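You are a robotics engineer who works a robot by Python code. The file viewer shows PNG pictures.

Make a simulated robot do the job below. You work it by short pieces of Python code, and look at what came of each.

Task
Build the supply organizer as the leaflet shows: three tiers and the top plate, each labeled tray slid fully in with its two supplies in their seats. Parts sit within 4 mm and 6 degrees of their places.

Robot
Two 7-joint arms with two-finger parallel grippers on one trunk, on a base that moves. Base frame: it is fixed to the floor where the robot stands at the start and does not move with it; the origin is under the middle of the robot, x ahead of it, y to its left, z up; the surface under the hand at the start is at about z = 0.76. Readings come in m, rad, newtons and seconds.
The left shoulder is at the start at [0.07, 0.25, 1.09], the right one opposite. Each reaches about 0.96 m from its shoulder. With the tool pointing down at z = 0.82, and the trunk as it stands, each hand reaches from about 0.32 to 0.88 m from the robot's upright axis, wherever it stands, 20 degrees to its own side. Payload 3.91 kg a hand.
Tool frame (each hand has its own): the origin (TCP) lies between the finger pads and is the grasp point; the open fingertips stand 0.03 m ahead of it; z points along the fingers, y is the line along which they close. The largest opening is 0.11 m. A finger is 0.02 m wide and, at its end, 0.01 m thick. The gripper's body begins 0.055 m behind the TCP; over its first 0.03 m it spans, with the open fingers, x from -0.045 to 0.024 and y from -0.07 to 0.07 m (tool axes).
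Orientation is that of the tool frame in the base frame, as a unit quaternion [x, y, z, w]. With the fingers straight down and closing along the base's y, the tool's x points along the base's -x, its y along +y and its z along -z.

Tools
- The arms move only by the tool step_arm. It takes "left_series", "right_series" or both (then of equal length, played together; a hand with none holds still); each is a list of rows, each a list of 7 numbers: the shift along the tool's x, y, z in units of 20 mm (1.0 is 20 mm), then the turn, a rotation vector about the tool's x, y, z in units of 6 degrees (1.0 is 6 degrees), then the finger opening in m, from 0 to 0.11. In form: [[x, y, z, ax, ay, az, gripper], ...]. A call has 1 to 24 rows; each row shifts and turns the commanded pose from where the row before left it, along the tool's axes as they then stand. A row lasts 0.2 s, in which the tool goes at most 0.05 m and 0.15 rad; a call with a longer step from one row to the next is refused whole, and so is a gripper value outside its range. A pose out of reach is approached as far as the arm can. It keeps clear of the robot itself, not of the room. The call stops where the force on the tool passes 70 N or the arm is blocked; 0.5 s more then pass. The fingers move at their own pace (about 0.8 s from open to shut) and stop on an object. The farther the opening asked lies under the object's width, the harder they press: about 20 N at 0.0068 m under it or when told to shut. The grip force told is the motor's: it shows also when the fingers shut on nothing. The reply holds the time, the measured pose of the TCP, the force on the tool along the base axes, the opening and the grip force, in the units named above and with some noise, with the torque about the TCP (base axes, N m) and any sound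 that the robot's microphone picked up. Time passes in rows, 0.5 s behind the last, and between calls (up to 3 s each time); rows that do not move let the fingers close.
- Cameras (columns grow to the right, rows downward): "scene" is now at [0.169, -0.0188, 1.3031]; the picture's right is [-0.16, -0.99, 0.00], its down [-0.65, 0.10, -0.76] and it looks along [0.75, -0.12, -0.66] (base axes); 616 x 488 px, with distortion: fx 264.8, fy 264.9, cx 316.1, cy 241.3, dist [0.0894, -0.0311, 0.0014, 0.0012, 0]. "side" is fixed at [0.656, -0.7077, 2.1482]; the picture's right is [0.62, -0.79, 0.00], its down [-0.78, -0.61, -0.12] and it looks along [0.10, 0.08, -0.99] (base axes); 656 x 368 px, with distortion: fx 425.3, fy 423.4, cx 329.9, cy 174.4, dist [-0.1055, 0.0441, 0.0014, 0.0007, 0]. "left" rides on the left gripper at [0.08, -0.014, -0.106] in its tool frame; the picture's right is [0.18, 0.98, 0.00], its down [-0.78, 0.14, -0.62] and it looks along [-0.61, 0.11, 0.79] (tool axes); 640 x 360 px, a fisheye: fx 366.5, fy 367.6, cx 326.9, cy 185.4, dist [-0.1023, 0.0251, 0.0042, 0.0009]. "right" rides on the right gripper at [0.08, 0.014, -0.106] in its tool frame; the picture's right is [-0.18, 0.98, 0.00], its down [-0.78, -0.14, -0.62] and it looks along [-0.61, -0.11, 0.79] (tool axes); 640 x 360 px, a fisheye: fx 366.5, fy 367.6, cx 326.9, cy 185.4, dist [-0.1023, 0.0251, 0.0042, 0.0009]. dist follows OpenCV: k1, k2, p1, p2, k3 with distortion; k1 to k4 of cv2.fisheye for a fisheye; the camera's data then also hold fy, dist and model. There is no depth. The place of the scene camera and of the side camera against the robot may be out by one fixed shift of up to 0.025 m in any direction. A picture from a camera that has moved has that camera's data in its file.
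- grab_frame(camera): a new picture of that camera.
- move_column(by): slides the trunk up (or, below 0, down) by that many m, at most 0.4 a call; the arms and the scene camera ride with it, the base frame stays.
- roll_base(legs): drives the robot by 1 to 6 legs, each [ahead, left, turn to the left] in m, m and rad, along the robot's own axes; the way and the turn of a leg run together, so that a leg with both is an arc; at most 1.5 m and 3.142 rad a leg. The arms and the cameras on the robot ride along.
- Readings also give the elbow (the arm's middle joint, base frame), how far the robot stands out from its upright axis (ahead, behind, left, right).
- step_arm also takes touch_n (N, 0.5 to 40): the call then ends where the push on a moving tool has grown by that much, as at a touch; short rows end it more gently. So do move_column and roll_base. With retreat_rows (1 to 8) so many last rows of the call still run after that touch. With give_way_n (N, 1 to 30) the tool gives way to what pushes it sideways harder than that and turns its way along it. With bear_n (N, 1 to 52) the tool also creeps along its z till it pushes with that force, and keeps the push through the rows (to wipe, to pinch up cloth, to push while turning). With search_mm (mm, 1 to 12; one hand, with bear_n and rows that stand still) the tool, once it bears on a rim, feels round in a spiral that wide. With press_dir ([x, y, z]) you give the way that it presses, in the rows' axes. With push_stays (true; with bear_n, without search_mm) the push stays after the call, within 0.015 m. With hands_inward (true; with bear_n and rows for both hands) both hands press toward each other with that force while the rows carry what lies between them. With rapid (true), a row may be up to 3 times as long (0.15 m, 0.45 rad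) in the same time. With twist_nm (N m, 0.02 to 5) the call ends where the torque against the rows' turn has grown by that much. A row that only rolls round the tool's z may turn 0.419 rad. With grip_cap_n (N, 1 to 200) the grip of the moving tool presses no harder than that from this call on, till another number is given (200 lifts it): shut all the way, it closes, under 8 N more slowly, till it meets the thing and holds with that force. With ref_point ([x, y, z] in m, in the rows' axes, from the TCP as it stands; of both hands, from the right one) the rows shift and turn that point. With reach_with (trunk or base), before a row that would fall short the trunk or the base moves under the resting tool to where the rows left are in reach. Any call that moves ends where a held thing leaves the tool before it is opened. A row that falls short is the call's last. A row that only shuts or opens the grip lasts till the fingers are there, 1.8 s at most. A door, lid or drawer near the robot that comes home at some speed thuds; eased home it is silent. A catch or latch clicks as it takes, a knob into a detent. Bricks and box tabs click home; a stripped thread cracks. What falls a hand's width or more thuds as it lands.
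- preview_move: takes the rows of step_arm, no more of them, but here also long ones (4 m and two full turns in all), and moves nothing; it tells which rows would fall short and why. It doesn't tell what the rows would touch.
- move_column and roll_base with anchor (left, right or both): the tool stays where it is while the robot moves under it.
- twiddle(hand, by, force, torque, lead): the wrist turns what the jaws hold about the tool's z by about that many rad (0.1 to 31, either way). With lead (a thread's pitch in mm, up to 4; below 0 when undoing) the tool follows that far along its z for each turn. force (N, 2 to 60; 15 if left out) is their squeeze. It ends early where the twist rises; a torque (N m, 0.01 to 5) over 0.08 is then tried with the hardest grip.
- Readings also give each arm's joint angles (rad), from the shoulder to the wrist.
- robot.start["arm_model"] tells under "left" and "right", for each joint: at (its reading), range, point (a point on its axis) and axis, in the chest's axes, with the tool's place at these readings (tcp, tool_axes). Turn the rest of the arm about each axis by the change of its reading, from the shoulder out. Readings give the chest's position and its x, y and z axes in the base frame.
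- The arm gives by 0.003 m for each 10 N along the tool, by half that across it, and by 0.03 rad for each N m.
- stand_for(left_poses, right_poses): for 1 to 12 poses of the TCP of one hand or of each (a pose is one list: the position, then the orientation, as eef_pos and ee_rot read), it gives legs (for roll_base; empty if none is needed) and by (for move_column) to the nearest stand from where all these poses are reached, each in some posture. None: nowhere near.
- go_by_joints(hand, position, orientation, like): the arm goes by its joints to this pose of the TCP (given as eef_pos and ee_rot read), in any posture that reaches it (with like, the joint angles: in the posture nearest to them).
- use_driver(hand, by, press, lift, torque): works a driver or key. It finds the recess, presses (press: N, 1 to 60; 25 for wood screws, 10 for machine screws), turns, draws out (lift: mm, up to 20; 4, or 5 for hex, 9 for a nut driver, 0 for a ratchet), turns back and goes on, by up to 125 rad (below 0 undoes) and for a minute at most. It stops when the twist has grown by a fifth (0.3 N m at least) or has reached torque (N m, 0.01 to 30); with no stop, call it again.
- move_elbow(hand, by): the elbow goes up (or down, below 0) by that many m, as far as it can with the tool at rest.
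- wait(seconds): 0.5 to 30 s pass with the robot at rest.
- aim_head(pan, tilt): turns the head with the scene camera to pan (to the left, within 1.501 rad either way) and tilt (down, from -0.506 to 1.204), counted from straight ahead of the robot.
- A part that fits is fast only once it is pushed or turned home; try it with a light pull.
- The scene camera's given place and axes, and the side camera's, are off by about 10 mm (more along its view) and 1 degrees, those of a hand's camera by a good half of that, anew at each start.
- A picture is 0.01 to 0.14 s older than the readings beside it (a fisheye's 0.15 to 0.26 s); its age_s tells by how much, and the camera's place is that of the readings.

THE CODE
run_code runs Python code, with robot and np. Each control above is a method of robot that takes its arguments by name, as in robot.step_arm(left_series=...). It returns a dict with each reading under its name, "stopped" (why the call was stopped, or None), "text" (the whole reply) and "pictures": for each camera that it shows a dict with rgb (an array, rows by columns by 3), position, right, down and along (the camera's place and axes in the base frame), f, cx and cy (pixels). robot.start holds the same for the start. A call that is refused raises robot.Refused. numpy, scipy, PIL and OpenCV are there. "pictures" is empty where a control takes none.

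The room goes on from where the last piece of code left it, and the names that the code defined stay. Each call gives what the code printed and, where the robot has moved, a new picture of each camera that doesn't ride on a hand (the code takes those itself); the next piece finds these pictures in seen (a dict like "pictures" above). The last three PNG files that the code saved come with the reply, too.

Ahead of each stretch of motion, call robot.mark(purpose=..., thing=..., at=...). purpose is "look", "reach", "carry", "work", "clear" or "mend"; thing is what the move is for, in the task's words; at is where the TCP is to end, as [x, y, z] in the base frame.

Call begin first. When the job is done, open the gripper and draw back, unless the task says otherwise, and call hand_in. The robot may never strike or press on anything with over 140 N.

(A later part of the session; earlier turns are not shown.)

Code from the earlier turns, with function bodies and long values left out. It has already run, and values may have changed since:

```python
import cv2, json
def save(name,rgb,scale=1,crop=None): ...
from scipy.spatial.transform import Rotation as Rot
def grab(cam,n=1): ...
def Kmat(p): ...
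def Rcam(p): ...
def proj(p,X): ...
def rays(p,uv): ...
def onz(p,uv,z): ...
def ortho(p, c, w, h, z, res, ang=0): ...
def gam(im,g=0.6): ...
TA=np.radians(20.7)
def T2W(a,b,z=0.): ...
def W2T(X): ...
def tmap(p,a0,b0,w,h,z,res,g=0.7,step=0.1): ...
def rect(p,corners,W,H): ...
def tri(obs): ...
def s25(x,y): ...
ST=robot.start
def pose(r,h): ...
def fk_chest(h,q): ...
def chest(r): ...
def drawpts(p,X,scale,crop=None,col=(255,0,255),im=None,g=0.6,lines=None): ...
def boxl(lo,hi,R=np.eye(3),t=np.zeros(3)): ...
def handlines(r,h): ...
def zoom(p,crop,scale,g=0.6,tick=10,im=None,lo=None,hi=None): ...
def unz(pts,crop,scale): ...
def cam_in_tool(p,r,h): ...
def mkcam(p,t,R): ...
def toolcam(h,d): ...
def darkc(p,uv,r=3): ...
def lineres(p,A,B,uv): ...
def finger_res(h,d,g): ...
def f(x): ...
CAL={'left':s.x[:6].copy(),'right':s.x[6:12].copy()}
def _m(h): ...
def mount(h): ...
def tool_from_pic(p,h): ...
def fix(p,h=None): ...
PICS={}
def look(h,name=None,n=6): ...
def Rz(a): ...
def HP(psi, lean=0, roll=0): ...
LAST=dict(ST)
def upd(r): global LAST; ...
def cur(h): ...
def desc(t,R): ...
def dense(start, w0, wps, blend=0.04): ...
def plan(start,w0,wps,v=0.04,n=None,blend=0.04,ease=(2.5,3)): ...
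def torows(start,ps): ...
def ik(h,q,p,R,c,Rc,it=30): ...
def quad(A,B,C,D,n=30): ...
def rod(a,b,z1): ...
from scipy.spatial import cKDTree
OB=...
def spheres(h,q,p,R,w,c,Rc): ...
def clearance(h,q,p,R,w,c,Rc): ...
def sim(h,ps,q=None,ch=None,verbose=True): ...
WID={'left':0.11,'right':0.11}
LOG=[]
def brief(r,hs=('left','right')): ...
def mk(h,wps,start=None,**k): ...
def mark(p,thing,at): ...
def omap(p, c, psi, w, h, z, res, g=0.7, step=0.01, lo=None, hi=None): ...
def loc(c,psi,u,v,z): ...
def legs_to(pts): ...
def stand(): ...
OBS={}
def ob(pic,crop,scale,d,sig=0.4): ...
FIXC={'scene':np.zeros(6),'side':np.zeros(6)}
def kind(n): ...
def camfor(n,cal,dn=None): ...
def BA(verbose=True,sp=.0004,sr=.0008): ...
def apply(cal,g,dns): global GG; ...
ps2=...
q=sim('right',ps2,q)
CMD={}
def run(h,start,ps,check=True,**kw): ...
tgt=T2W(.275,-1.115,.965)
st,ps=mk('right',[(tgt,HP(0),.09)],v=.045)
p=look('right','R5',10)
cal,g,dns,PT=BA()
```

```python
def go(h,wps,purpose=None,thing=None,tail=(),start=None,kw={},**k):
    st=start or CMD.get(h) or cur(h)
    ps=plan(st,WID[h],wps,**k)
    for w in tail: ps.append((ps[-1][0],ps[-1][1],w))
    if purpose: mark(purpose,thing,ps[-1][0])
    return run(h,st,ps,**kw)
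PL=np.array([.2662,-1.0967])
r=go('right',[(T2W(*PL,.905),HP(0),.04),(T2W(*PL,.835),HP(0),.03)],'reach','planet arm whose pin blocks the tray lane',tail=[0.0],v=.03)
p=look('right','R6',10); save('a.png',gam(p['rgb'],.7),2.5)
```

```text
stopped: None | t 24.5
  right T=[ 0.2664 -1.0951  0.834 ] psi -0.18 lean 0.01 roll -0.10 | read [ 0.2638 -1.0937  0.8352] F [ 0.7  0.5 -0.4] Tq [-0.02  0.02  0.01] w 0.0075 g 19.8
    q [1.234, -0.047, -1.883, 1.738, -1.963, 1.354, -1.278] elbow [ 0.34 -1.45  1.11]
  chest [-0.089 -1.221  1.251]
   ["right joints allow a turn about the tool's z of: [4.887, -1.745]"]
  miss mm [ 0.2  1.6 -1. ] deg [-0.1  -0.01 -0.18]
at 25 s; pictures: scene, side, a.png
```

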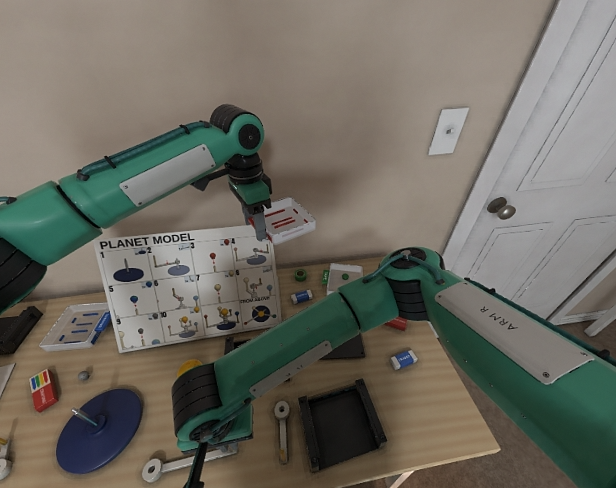

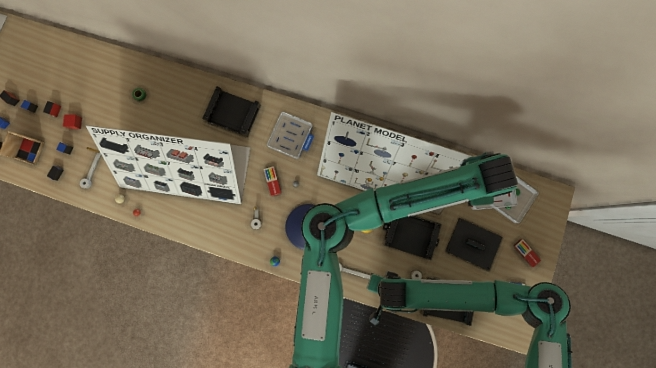

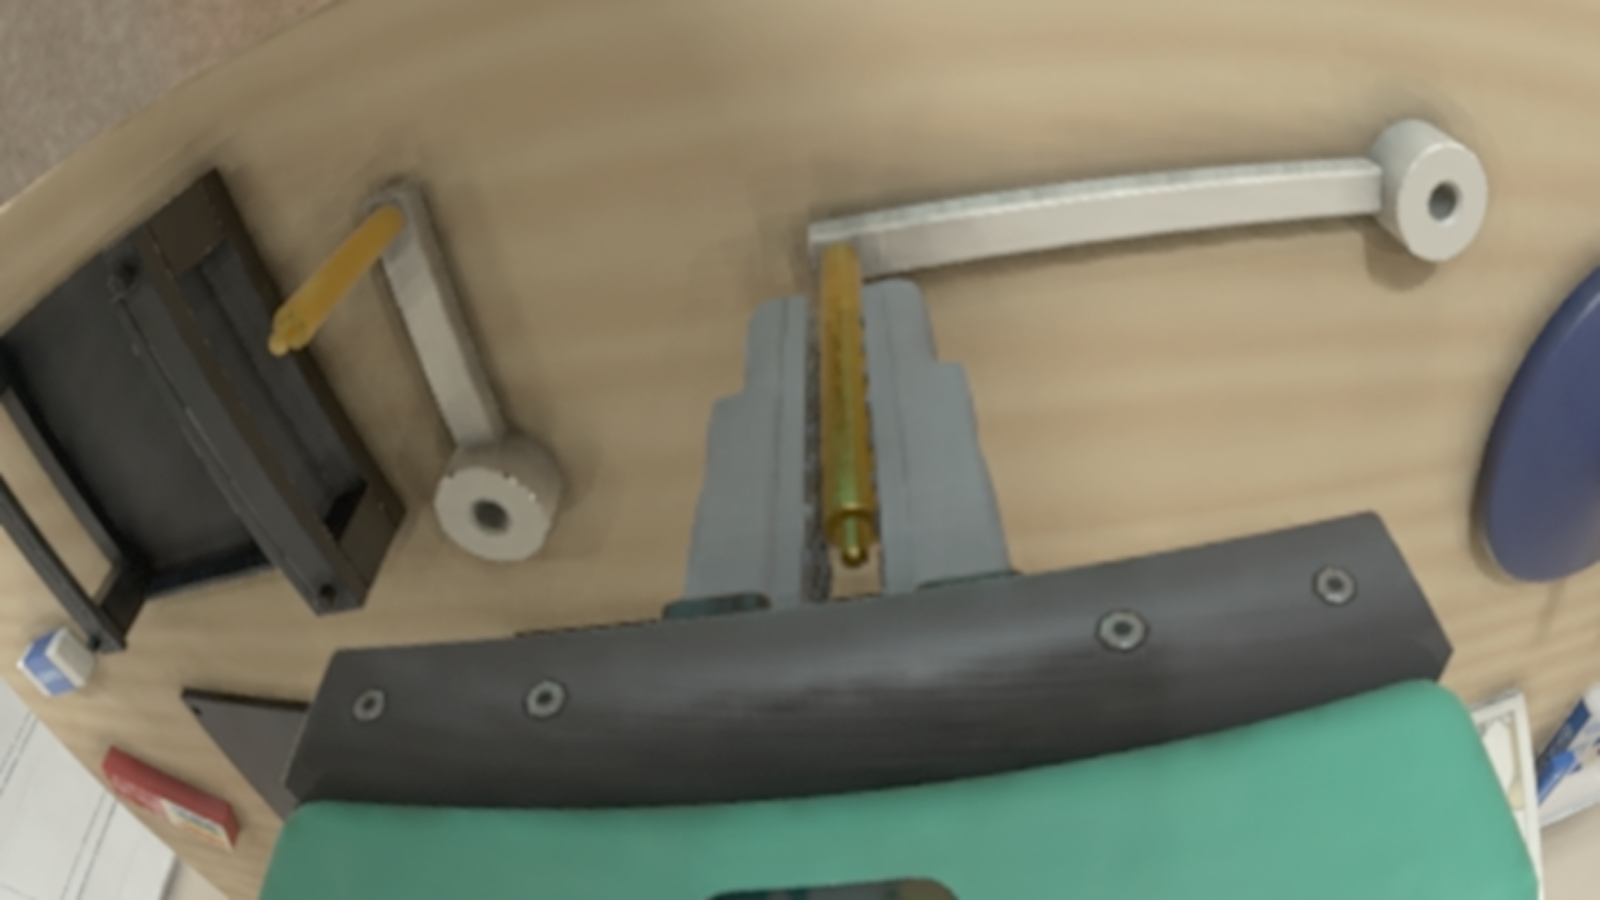

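```python
PL2=PL+[0,.029]
r=go('right',[(T2W(*PL,.838),HP(0),0),(T2W(*PL2,.838),HP(0),0),(T2W(*PL2,.835),HP(0),0)],'carry','planet arm whose pin blocks the tray lane',tail=[0.03],v=.015,blend=.003)
PM=np.array([.2342,-1.1926])
r=go('right',[(T2W(*PL2,.925),HP(0),.035),(T2W(.245,-1.17,.915),HP(0),.045)],'reach','short planet arm that lies in the tray lane',v=.035,blend=.02)
p=look('right','R7',10); save('a.png',gam(p['rgb'],.7),2.5)
```

```text
stopped: None | t 26.0
  right T=[ 0.2652 -1.0681  0.8376] psi -0.15 lean -0.05 roll -0.33 | read [ 0.2647 -1.0665  0.8362] F [ 1.  -0.2 -0.4] Tq [-0.02  0.01  0.03] w 0.0302 g 0.1
    q [1.229, -0.112, -1.871, 1.667, -1.944, 1.363, -1.29] elbow [ 0.34 -1.42  1.11]
  chest [-0.089 -1.221  1.251]
   ["right joints allow a turn about the tool's z of: [4.712, -1.745]"]
  miss mm [-1.  -0.4  2.6] deg [-0.33  0.05 -0.15]
stopped: None | t 28.4
  right T=[ 0.2428 -1.1689  0.9166] psi -0.10 lean -0.09 roll 0.04 | read [ 0.2433 -1.1676  0.9162] F [ 0.1 -0.3 -0.4] Tq [ 0.   -0.02  0.  ] w 0.0452 g 0.1
    q [1.349, 0.134, -1.801, 2.065, -1.892, 1.454, -1.187] elbow [ 0.36 -1.52  1.16]
  chest [-0.088 -1.222  1.249]
   ["right joints allow a turn about the tool's z of: [4.538, -1.92]"]
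  miss mm [-2.2  1.1  1.6] deg [ 0.04  0.09 -0.1 ]
at 28 s; pictures: scene, side, a.png
```

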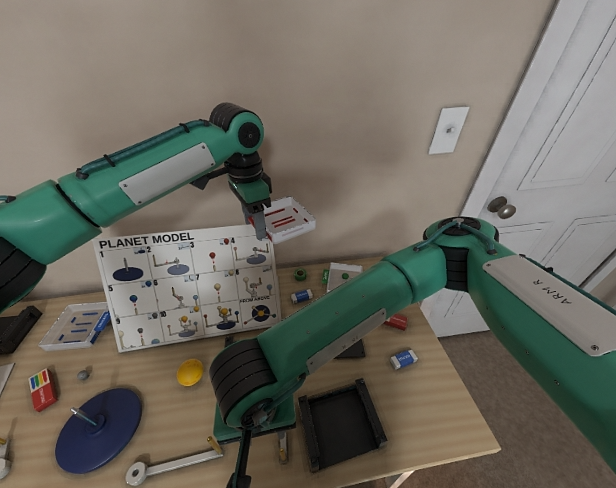

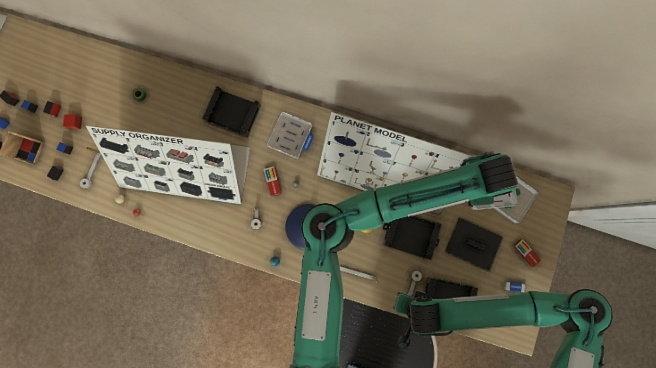

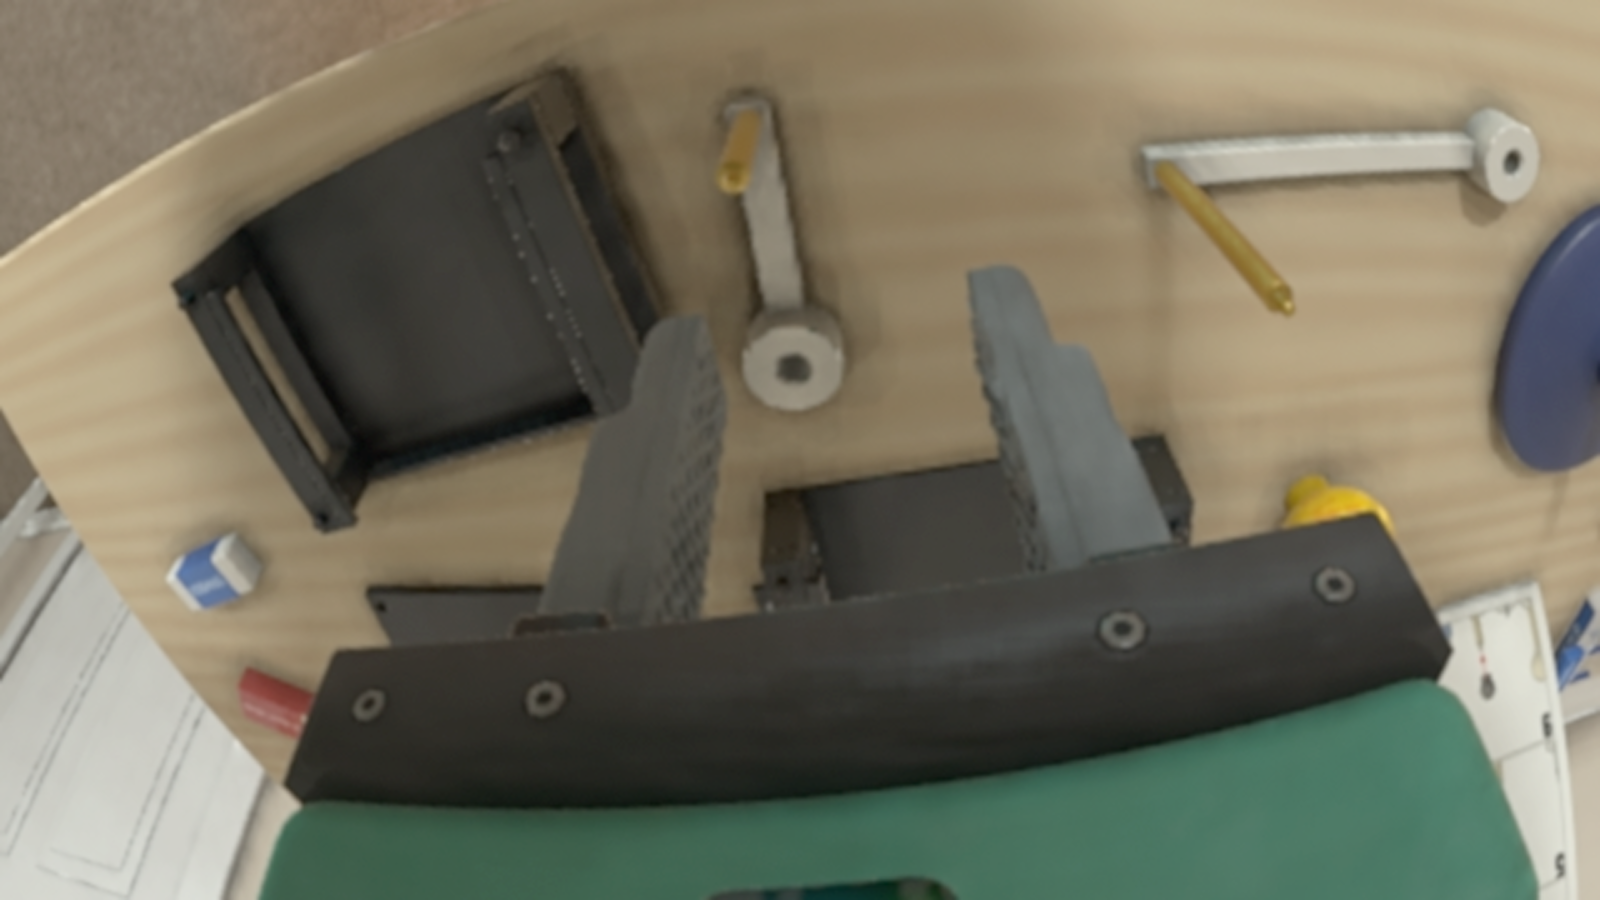

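```python
save('a.png',zoom(PICS['R7'],(60,20,350,250),5.5,g=.6,hi=170))
save('b.png',zoom(PICS['R6'],(0,60,240,300),6,g=.6,hi=170))
save('c.png',np.vstack([zoom(PICS['R7'],(295,165,495,255),8,g=.6,hi=120),zoom(PICS['R5'],(230,120,430,210),8,g=.6,hi=120)]))
```

```text
at 28 s; pictures: a.png, b.png, c.png
```

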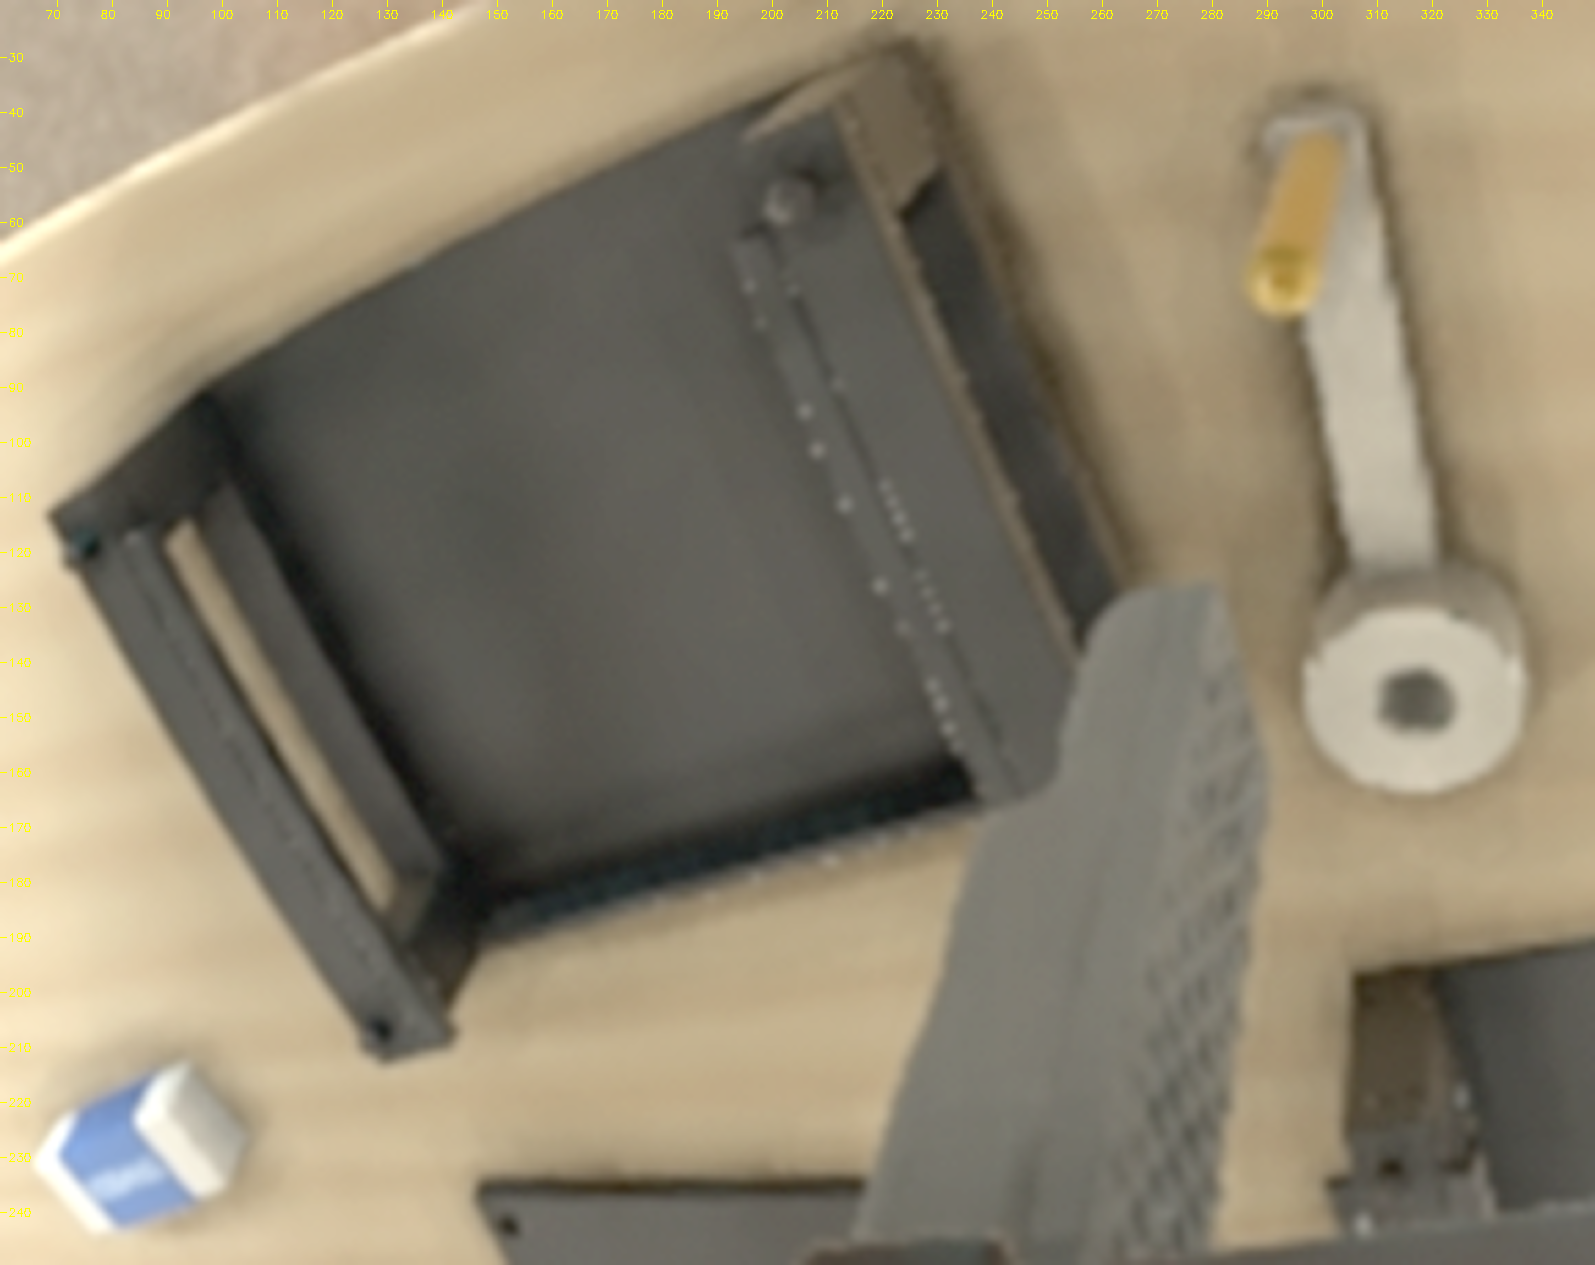

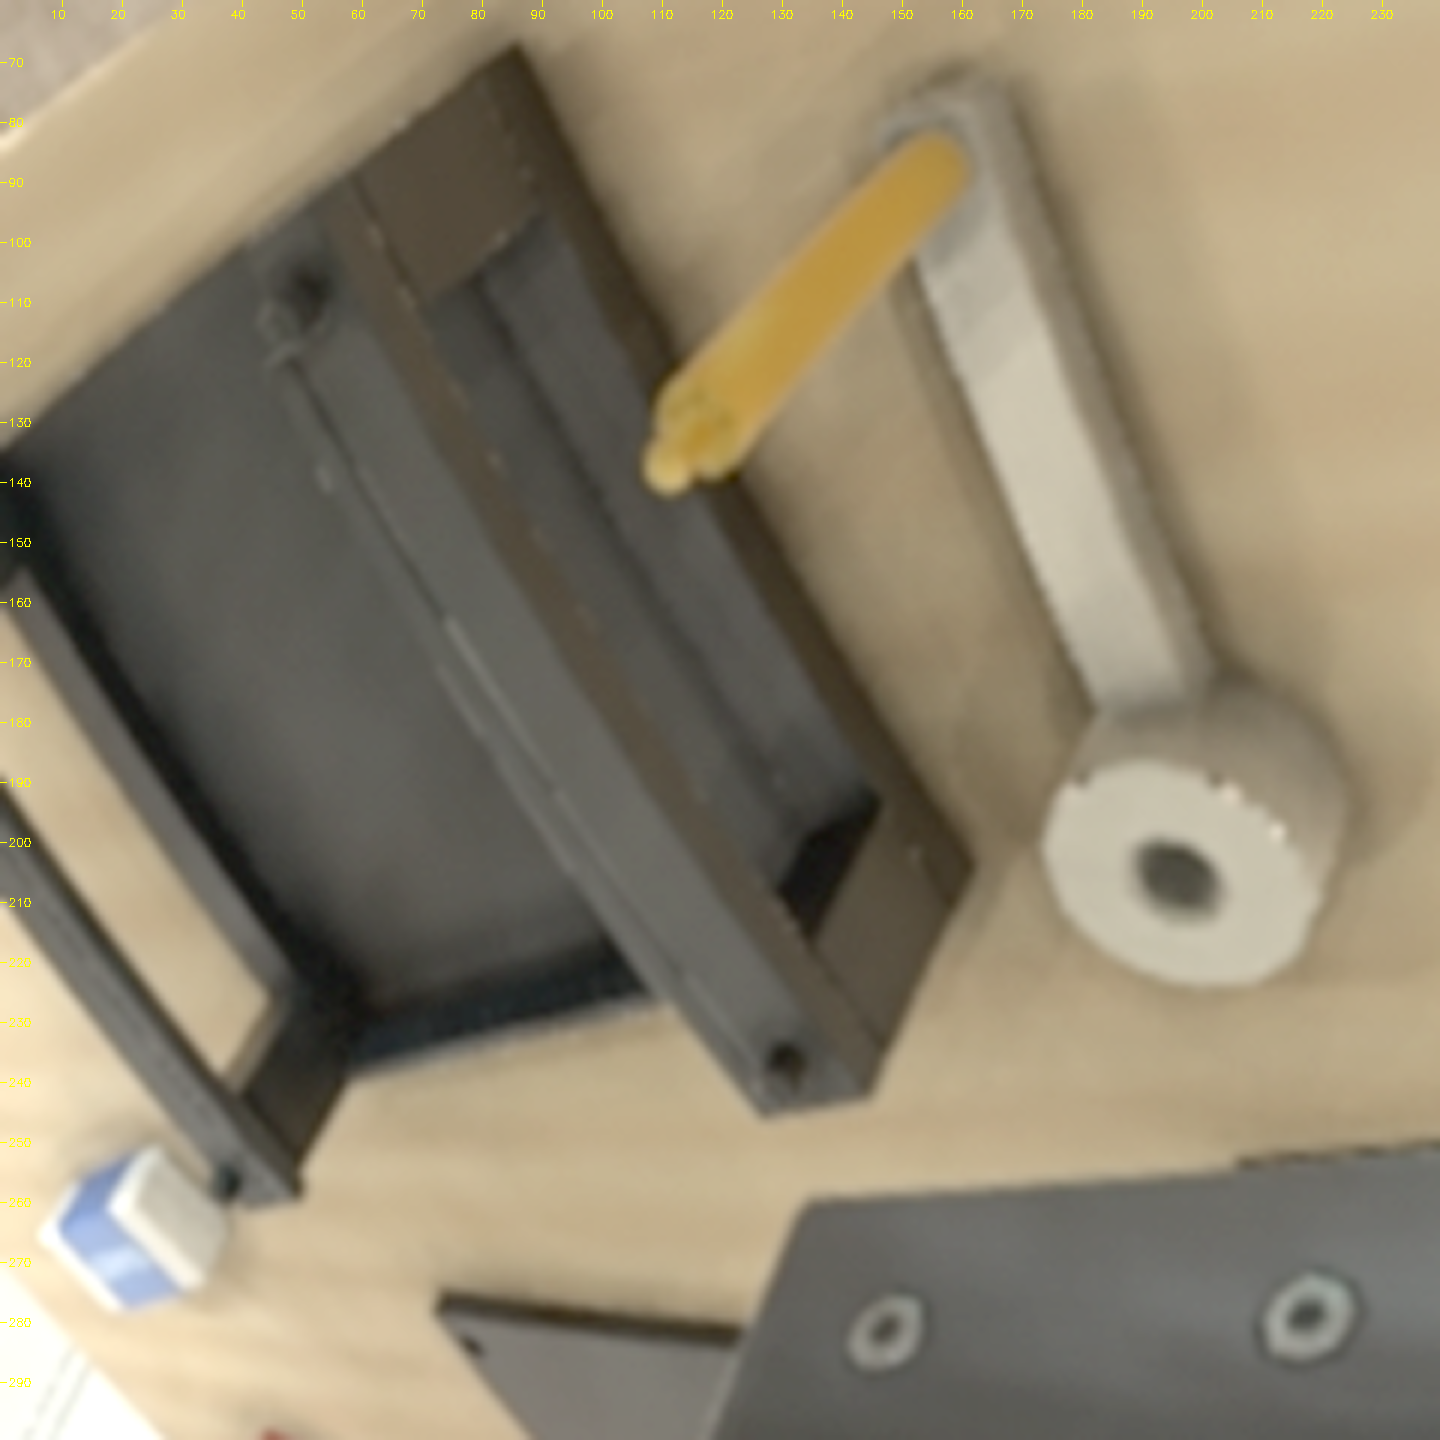

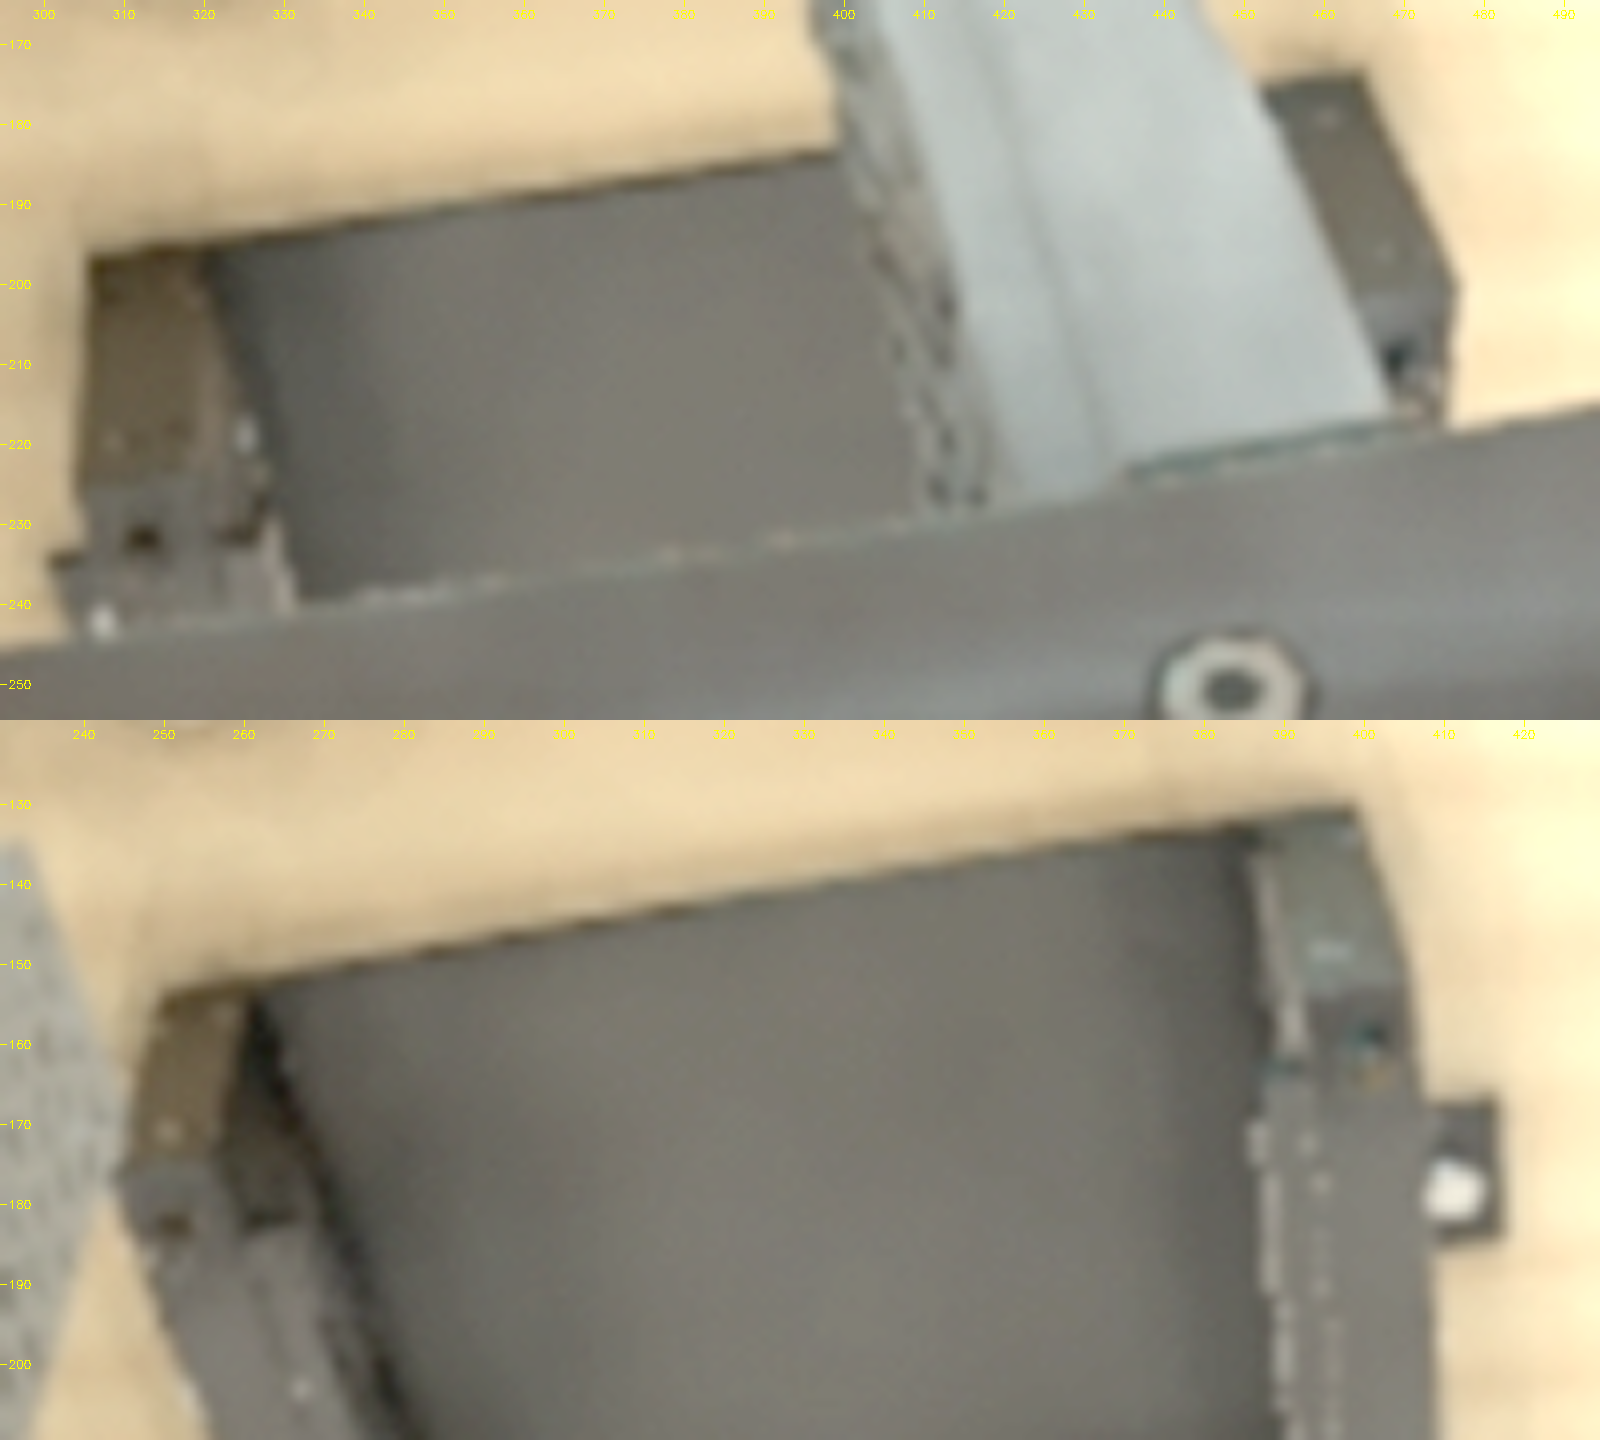

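```python
ob('R7',(60,20),5.5,{'hubM':(1415,700),'pinM':(1287,272),'B_fr1':(47,514),'B_br1':(385,1064),'B_brl':(457,1040),'B_fl1':(836,104),'B_fl0':(906,42),'h_nr':(508,1225),'B_lipL':(730,240),'B_winFL':(941,169)})
ob('R6',(0,60),6,{'hubM':(1178,877),'pinM':(700,428),'B_fl0':(519,43),'B_bl0':(976,868),'B_bl1':(872,1099),'B_bll':(762,1118),'B_brl':(304,1197),'B_fl1':(316,208),'h_nr':(473,1348),'B_winFL':(545,210),'B_winBL':(880,797)})
ob('R5',(130,0),4,{'B_fl0':(183,26),'B_bl0':(358,445),'B_bl1':(322,518),'B_bll':(254,543),'B_winFL':(194,102),'B_winBL':(326,405),'B_lipL':(66,138)},.5)
ob('C1',(200,310),8,{'B_fr1':(1495,1045),'B_br1':(1297,546),'B_brl':(1238,565),'B_bl1':(782,703),'B_bll':(846,681)},.5)
ob('R7',(295,165),8,{'t_fr0':(88,256),'t_fr1':(77,492),'t_fl0':(1364,71),'t_fl1':(1460,287),'t_fri1':(200,482),'t_lipR':(275,540),'t_pinFR':(143,538),'t_pinFL':(1397,357)})
ob('R5',(230,120),8,{'t_fr0':(162,994-720),'t_fr1':(118,1166-720),'t_fl0':(1356,803-720),'t_fl1':(1409,982-720),'t_fri1':(215,1152-720),'t_lipR':(305,1222-720),'t_pinFR':(172,1225-720),'t_pinFL':(1372,1038-720),'t_fli1':(1307,992-720)})
ob('R7',(0,0),2.5,{'pBL':(1537,583)},.7); ob('R6',(0,0),2.5,{'pBL':(1523,690)},.7)
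cal,g,dns,PT=BA(sp=.001,sr=.001); apply(cal,g,dns)
for k in PT:
    if k[:2] in('t_','B_') or k in('hubM','pinM'): print(k.ljust(14),W2T(PT[k]))
```

```text
cost 87.08590217800283 241
left [-0.0058  0.0058  0.0145 -0.0118 -0.0102  0.008 ] +- [0.0003 0.0002 0.0011 0.0009 0.0021 0.0013]
right [ 0.001  -0.0026 -0.0034 -0.0002  0.0024  0.0069] +- [0.0004 0.0002 0.0011 0.001  0.0021 0.001 ]
scene [-0.018   0.0013  0.0147  0.0022  0.005  -0.0039] +- [0.0018 0.0028 0.0017 0.0036 0.0018 0.0013]
side [-0.0056 -0.0122  0.0024  0.0029  0.0018 -0.0032] +- [0.005  0.0087 0.0026 0.0063 0.0034 0.0013]
g [ 0.0095  0.0299  0.0227 -0.0627  0.025   0.0456  0.    ]
C0 [-0.7  0.1 -0.2  0.  -0.   0. ] rms 0.63 []
C1 [ 0.8  0.1  0.2 -0.   0.  -0. ] rms 0.76 []
L0 [ 0.1 -0.2  0.3 -0.2 -0.1 -0.1] rms 0.84 [('O', np.float64(2.9))]
L1 [ 0.8  0.3 -0.2  0.2 -0.   0.1] rms 0.32 []
L4 [ 0.7 -0.2 -0.4  0.1 -0.2 -0.1] rms 0.50 []
R0 [-0.7 -0.7  0.   0.1  0.2 -0.2] rms 0.79 []
R4 [-0.4  0.5 -0.1  0.2  0.2  0.2] rms 0.49 []
R5 [-1.4  0.2  0.4  0.1 -0.3 -1. ] rms 1.41 [('B_winFL', np.float64(2.6)), ('B_winBL', np.float64(2.7)), ('t_pinFL', np.float64(2.9))]
R6 [-0.6 -0.1  0.5  0.7 -0.1 -0.3] rms 0.91 []
R7 [ 1.8 -0.  -0.4 -1.1  0.2  1. ] rms 1.36 [('B_fl1', np.float64(3.3))]
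S0 [ 0.  0. -0.  0. -0. -0.] rms 0.85 []
hubM           [ 0.3158 -1.1959  0.7749]
t_fl0          [ 0.3782 -1.0647  0.7593]
pinM           [ 0.2338 -1.1927  0.8165]
t_fr0          [ 0.3772 -1.2195  0.7595]
t_fl1          [ 0.3788 -1.0652  0.7988]
t_br1          [ 0.4968 -1.2198  0.7953]
t_fr1          [ 0.3787 -1.2192  0.7969]
B_fr1          [ 0.2185 -1.3988  0.7976]
B_br1          [ 0.3361 -1.3869  0.7979]
B_brl          [ 0.3342 -1.3684  0.797 ]
B_fl1          [ 0.2049 -1.2438  0.7987]
B_fl0          [ 0.205  -1.2467  0.7563]
B_lipL         [ 0.2176 -1.2636  0.7961]
B_winFL        [ 0.223  -1.2441  0.7658]
B_bl0          [ 0.3243 -1.2368  0.7556]
B_bl1          [ 0.3215 -1.2334  0.7988]
B_bll          [ 0.3235 -1.2525  0.7985]
B_winBL        [ 0.3081 -1.2406  0.7607]
t_fri1         [ 0.3757 -1.2049  0.8013]
t_lipR         [ 0.3932 -1.2     0.7936]
t_pinFR        [ 0.3865 -1.2139  0.7982]
t_pinFL        [ 0.3902 -1.0702  0.7947]
at 28 s; pictures: none, as the robot has not moved
```

```python
import time
for i in range(3):
    r=upd(robot.wait(seconds=0.5))
    for h in('right','left'):
        t,R=cur(h); c,Rc=chest(r); fk=fk_chest(h,r[h+'_joint angles'])
        print(h,desc(t,R),'| read',desc(*pose(r,h)),'| fk',np.round(W2T(Rc@fk[0]+c),4))
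    print(r['robot x, y, heading'],r['time'])
p=look('right','R7b',10)
sh=cv2.phaseCorrelate(PICS['R7']['rgb'][20:220,60:260].astype(np.float32).mean(2),p['rgb'][20:220,60:260].astype(np.float32).mean(2)); print(sh)
```

```text
right T=[ 0.2428 -1.169   0.9165] psi -0.10 lean -0.10 roll 0.05 | read T=[ 0.2433 -1.1676  0.9161] psi -0.08 lean -0.00 roll 0.00 | fk [ 0.2399 -1.1684  0.9175]
left T=[ 0.5807 -1.1783  1.1077] psi -68.00 lean -0.18 roll -0.31 | read T=[ 0.5805 -1.1801  1.1082] psi -67.99 lean -0.12 roll -0.30 | fk [ 0.5784 -1.1795  1.1112]
[0.3418, -1.1786, 0.335] 28.9
right T=[ 0.2428 -1.169   0.9164] psi -0.11 lean -0.10 roll 0.05 | read T=[ 0.2433 -1.1676  0.9161] psi -0.08 lean -0.00 roll 0.00 | fk [ 0.2399 -1.1684  0.9175]
left T=[ 0.5806 -1.1782  1.1077] psi -67.99 lean -0.18 roll -0.30 | read T=[ 0.5805 -1.1801  1.1082] psi -67.99 lean -0.12 roll -0.30 | fk [ 0.5788 -1.1782  1.1112]
[0.3418, -1.1786, 0.335] 29.4
right T=[ 0.2428 -1.169   0.9165] psi -0.10 lean -0.10 roll 0.05 | read T=[ 0.2433 -1.1676  0.9161] psi -0.08 lean -0.00 roll 0.00 | fk [ 0.2399 -1.1684  0.9175]
left T=[ 0.5806 -1.1781  1.1077] psi -67.99 lean -0.18 roll -0.31 | read T=[ 0.5805 -1.1801  1.1082] psi -67.99 lean -0.12 roll -0.30 | fk [ 0.5788 -1.1782  1.1112]
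[0.3418, -1.1786, 0.335] 29.9
((-0.46364542980133194, 0.543184202585067), 0.9597560997009278)
at 30 s; pictures: scene, side
```

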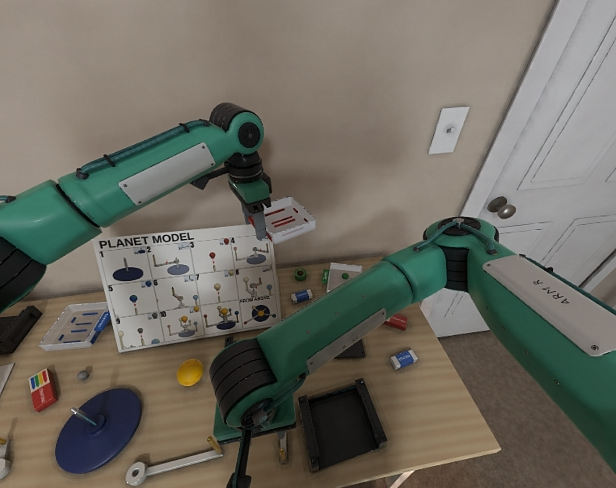

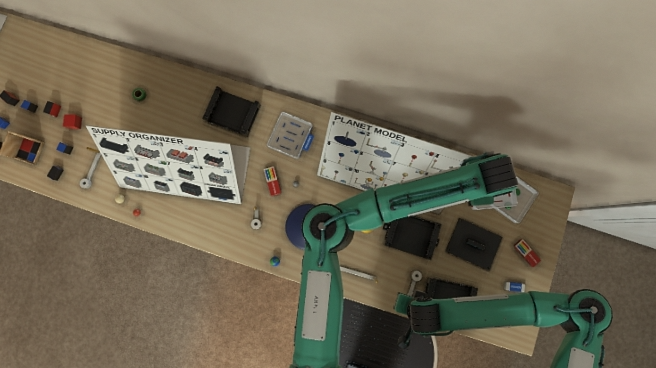

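```python
for h in('left','right'):
    D=np.array([R.T@(rp-t) for hh,t,R,rp,rq in LOG if hh==h]); A=np.array([Rot.from_matrix(R.T@Rot.from_quat(rq).as_matrix()).as_rotvec() for hh,t,R,rp,rq in LOG if hh==h])
    print(h,D.mean(0)*1000,D.std(0)*1000,np.degrees(A.mean(0)),np.degrees(A.std(0)))
def fuse(a,b):
    return (a[0]+b[0])/2, a[1]@Rot.from_rotvec(Rot.from_matrix(a[1].T@b[1]).as_rotvec()/2).as_matrix()
POSE0={}
for n in PICS:
    k=kind(n)
    if k in('left','right'):
        t,R=tool_from_pic(PICS[n]['raw'],k)
        if n in('L0','R0'): POSE0[n]=fuse((t,R),pose(ST,k)); continue
        e=min([l for l in LOG if l[0]==k],key=lambda l:np.linalg.norm(l[1]-t)); POSE0[n]=fuse((t,R),(e[3],Rot.from_quat(e[4]).as_matrix()))
def camfor(n,cal,dn=None):
    raw=PICS[n].get('raw',PICS[n]); k=kind(n)
    if k in('left','right'):
        t,R=POSE0[n]
        if dn is not None: t=t+dn[:3]; R=Rot.from_rotvec(dn[3:]).as_matrix()@R
        tc,Rc_=toolcam(k,cal[k]); q=mkcam(raw,t+R@tc,R@Rc_); q['tool']=(t,R); q['hand']=k
    else:
        R=Rcam(raw); d=cal[k]; q=mkcam(raw,raw['position']+R@d[:3],R@Rot.from_rotvec(d[3:]).as_matrix())
        if dn is not None: q['position']=q['position']+dn[:3]
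    q['raw']=raw; return q
def cur(h): return fuse(tool_from_pic(robot.grab_frame(camera=h)['pictures'][h],h),pose(LAST,h))
def look(h,name,n=8):
    PICS[name]=grab(h,n)
    if h in('left','right'): POSE0[name]=fuse(tool_from_pic(PICS[name],h),pose(LAST,h))
    PICS[name]=camfor(name,{**CAL,**FIXC}); return PICS[name]
for k in('B_winFL','B_winBL','B_fl1','t_pinFL','t_pinFR','t_fri1','B_bl0','B_fl0'): OBS[k]={p:(u,s*3) for p,(u,s) in OBS[k].items()}
cal,g,dns,PT=BA(sp=.0006,sr=.0007); apply(cal,g,dns)
for k in PT:
    if k[:2] in('t_','B_') or k in('hubM','pinM'): print(k.ljust(14),W2T(PT[k]))
CMD['right']=(CMD['right'][0]+T2W(-.0015,.0013,0),CMD['right'][1])
PM=np.array([.2340,-1.1927])
r=go('right',[(T2W(*PM,.875),HP(0),.034),(T2W(*PM,.812),HP(0),.028)],'reach','short planet arm that lies in the tray lane',tail=[0.0],v=.03)
p=look('right','R8'); save('a.png',gam(p['rgb'],.7),2.5)
```

```text
left [-1.5471  1.0837  0.0021] [0.7507 0.2648 0.6485] [ 0.068   0.002  -0.0285] [0.0679 0.0311 0.0181]
right [1.2796 0.7233 0.257 ] [1.1269 1.0599 0.8483] [-0.0427  0.0619  0.0176] [0.0664 0.1082 0.0226]
cost 72.2596441690622 241
left [-0.0057  0.0058  0.0144 -0.0114 -0.0098  0.0084] +- [0.0003 0.0002 0.0011 0.0009 0.0018 0.0012]
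right [ 0.001  -0.0026 -0.0035 -0.0001  0.0026  0.0072] +- [0.0004 0.0002 0.0011 0.0008 0.0017 0.0008]
scene [-0.0181  0.0013  0.0146  0.0019  0.0053 -0.0032] +- [0.0016 0.0026 0.0014 0.0034 0.0016 0.0011]
side [-0.0063 -0.0138  0.0023  0.0016  0.002  -0.0026] +- [0.0047 0.0086 0.0023 0.0062 0.0033 0.0011]
g [ 0.0095  0.0299  0.0228 -0.0628  0.025   0.0456  0.0001]
C0 [-0.3  0.1 -0.1 -0.   0.  -0. ] rms 0.65 []
C1 [ 0.3  0.   0.1 -0.  -0.   0. ] rms 0.78 []
L0 [ 0.1 -0.4  0.2 -0.2 -0.  -0.1] rms 0.82 [('O', np.float64(2.8))]
L1 [ 0.2  0.5 -0.2  0.1 -0.   0.1] rms 0.31 []
L4 [ 0.2 -0.2 -0.1  0.  -0.1 -0.1] rms 0.56 []
R0 [-0.3 -0.4  0.1 -0.   0.1 -0.1] rms 0.80 []
R4 [-0.1  0.3 -0.1  0.1  0.1  0.1] rms 0.51 []
R5 [-0.9  0.9  0.3  0.1 -0.1 -0.2] rms 1.02 [('pinM', np.float64(2.5))]
R6 [-0.1 -0.   0.1  0.3  0.  -0.3] rms 0.59 []
R7 [ 1.  -0.6 -0.4 -0.5  0.   0.2] rms 0.99 []
S0 [ 0.  0. -0.  0. -0. -0.] rms 0.85 []
hubM           [ 0.3152 -1.1956  0.7747]
t_fl0          [ 0.3776 -1.0644  0.7592]
pinM           [ 0.2332 -1.1923  0.8165]
t_fr0          [ 0.3763 -1.2191  0.7596]
t_fl1          [ 0.3778 -1.0651  0.7992]
t_br1          [ 0.4963 -1.2196  0.7948]
t_fr1          [ 0.3782 -1.2189  0.7967]
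B_fr1          [ 0.2177 -1.3985  0.7973]
B_br1          [ 0.3353 -1.3866  0.7978]
B_brl          [ 0.3333 -1.368   0.797 ]
B_fl1          [ 0.2039 -1.243   0.7993]
B_fl0          [ 0.2042 -1.2462  0.7566]
B_lipL         [ 0.2169 -1.2631  0.7964]
B_winFL        [ 0.2222 -1.2437  0.7659]
B_bl0          [ 0.3236 -1.2366  0.7553]
B_bl1          [ 0.3209 -1.2331  0.7987]
B_bll          [ 0.3228 -1.2522  0.7984]
B_winBL        [ 0.3072 -1.24    0.761 ]
t_fri1         [ 0.3748 -1.2045  0.8016]
t_lipR         [ 0.3923 -1.1996  0.7939]
t_pinFR        [ 0.3857 -1.2135  0.7984]
t_pinFL        [ 0.3881 -1.0704  0.7965]
stopped: None | t 32.2
  right T=[ 0.2331 -1.1921  0.8131] psi -0.05 lean 0.06 roll 0.01 | read [ 0.2331 -1.192   0.8135] F [-0.3 -0.1  0.8] Tq [-0.02  0.03  0.  ] w 0.0076 g 20.0
    q [1.211, 0.173, -1.962, 1.988, -2.098, 1.333, -1.211] elbow [ 0.34 -1.53  1.1 ]
  chest [-0.089 -1.222  1.249]
   ["right joints allow a turn about the tool's z of: [4.887, -2.094]"]
  miss mm [-0.9  0.6  1.1] deg [ 0.01 -0.06 -0.05]
at 32 s; pictures: scene, side, a.png
```

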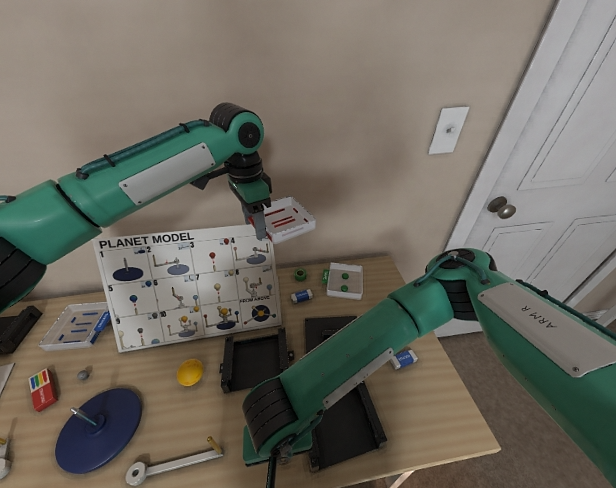

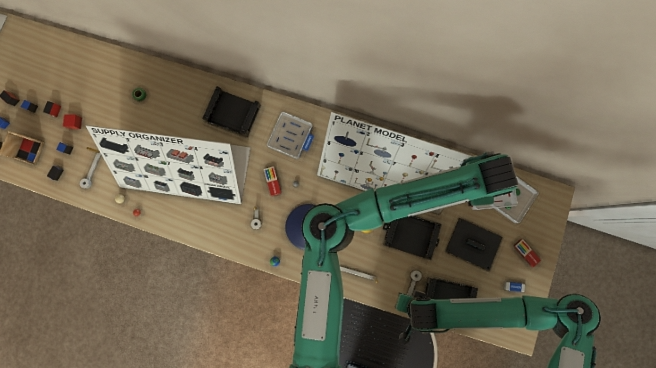

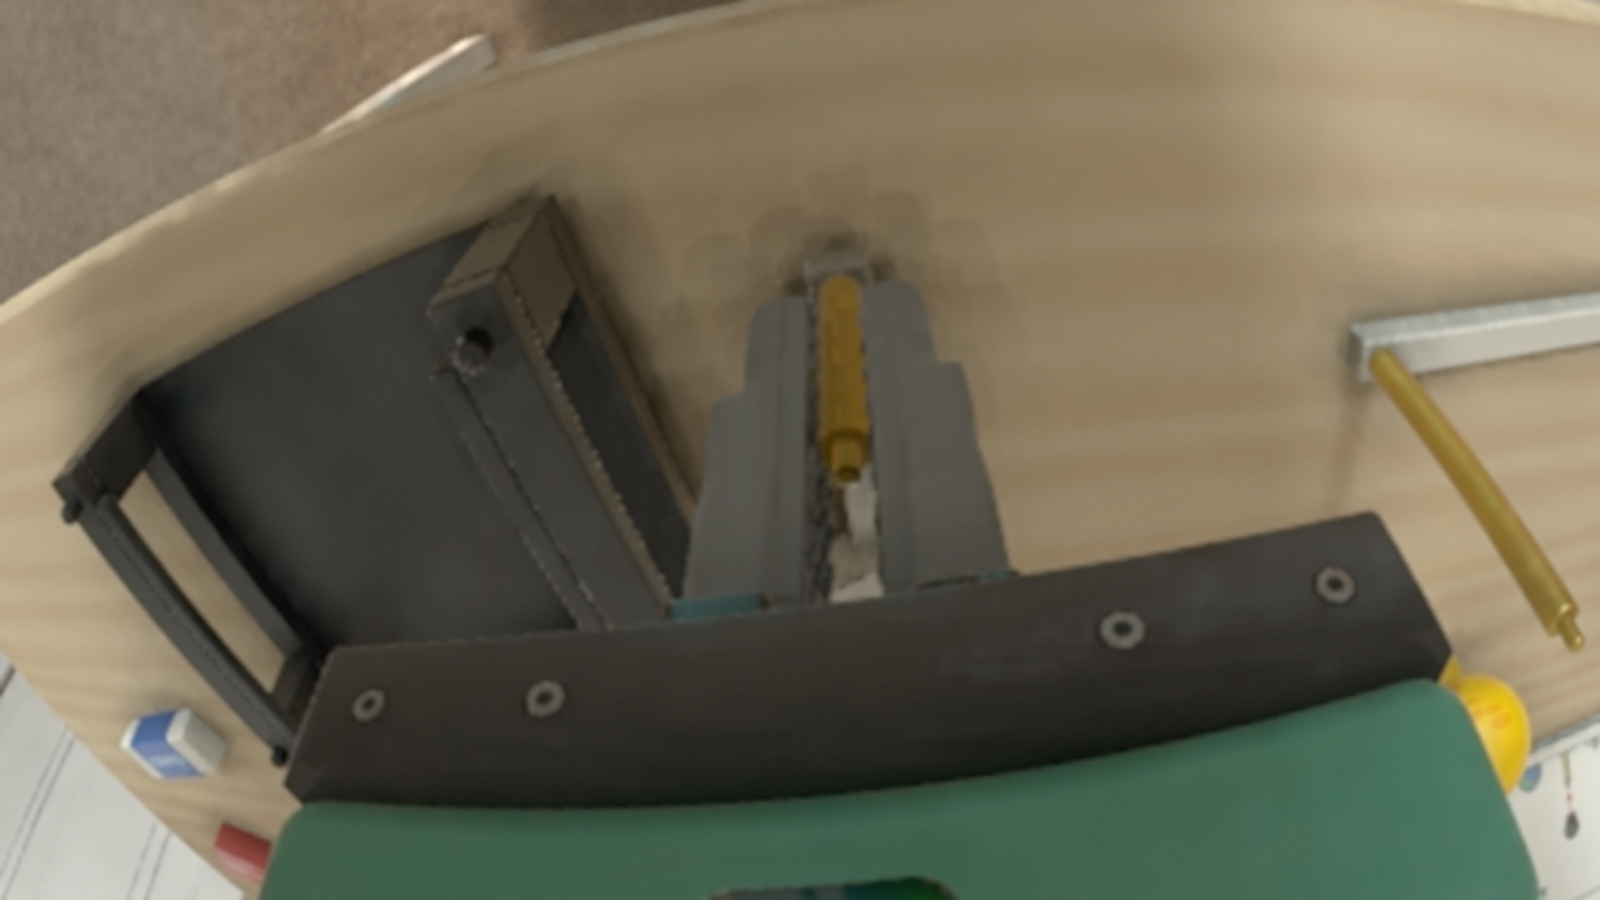

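```python
print('leg',W2T(onz(PICS['R8'],unz([(490,45),(330,130)],(0,0),2.5),0.03)), W2T(onz(PICS['C1'],[(410,474),(393,487)],0.03)))
MPICK=CMD['right']
r=go('right',[(T2W(*PM,.885),HP(0),0),(T2W(.345,-1.36,.925),HP(10),0)],'carry','short planet arm that lies in the tray lane',v=.035,blend=.03)
p=look('right','R9',12); save('a.png',gam(p['rgb'],.6),2.5)
save('b.png',zoom(PICS['R8'],(10,60,300,320),5,g=.6,hi=140))
```

```text
leg [[ 0.2391 -1.5395  0.03  ]
 [ 0.2649 -1.7625  0.03  ]] [[ 0.2518 -1.6467  0.03  ]
 [ 0.228  -1.565   0.03  ]]
stopped: None | t 35.4
  right T=[ 0.3469 -1.3615  0.927 ] psi 10.05 lean 0.27 roll -0.09 | read [ 0.3464 -1.3616  0.9267] F [ 0.   0.3 -0.4] Tq [-0.05  0.07  0.01] w 0.0075 g 19.7
    q [1.485, 0.667, -1.864, 2.129, -1.826, 1.318, -1.833] elbow [ 0.29 -1.71  1.22]
  chest [-0.09  -1.223  1.25 ]
   ["right joints allow a turn about the tool's z of: [5.061, -1.222]"]
  miss mm [ 1.9 -1.5  2. ] deg [-0.04 -0.29  0.05]
at 35 s; pictures: scene, side, a.png, b.png
```

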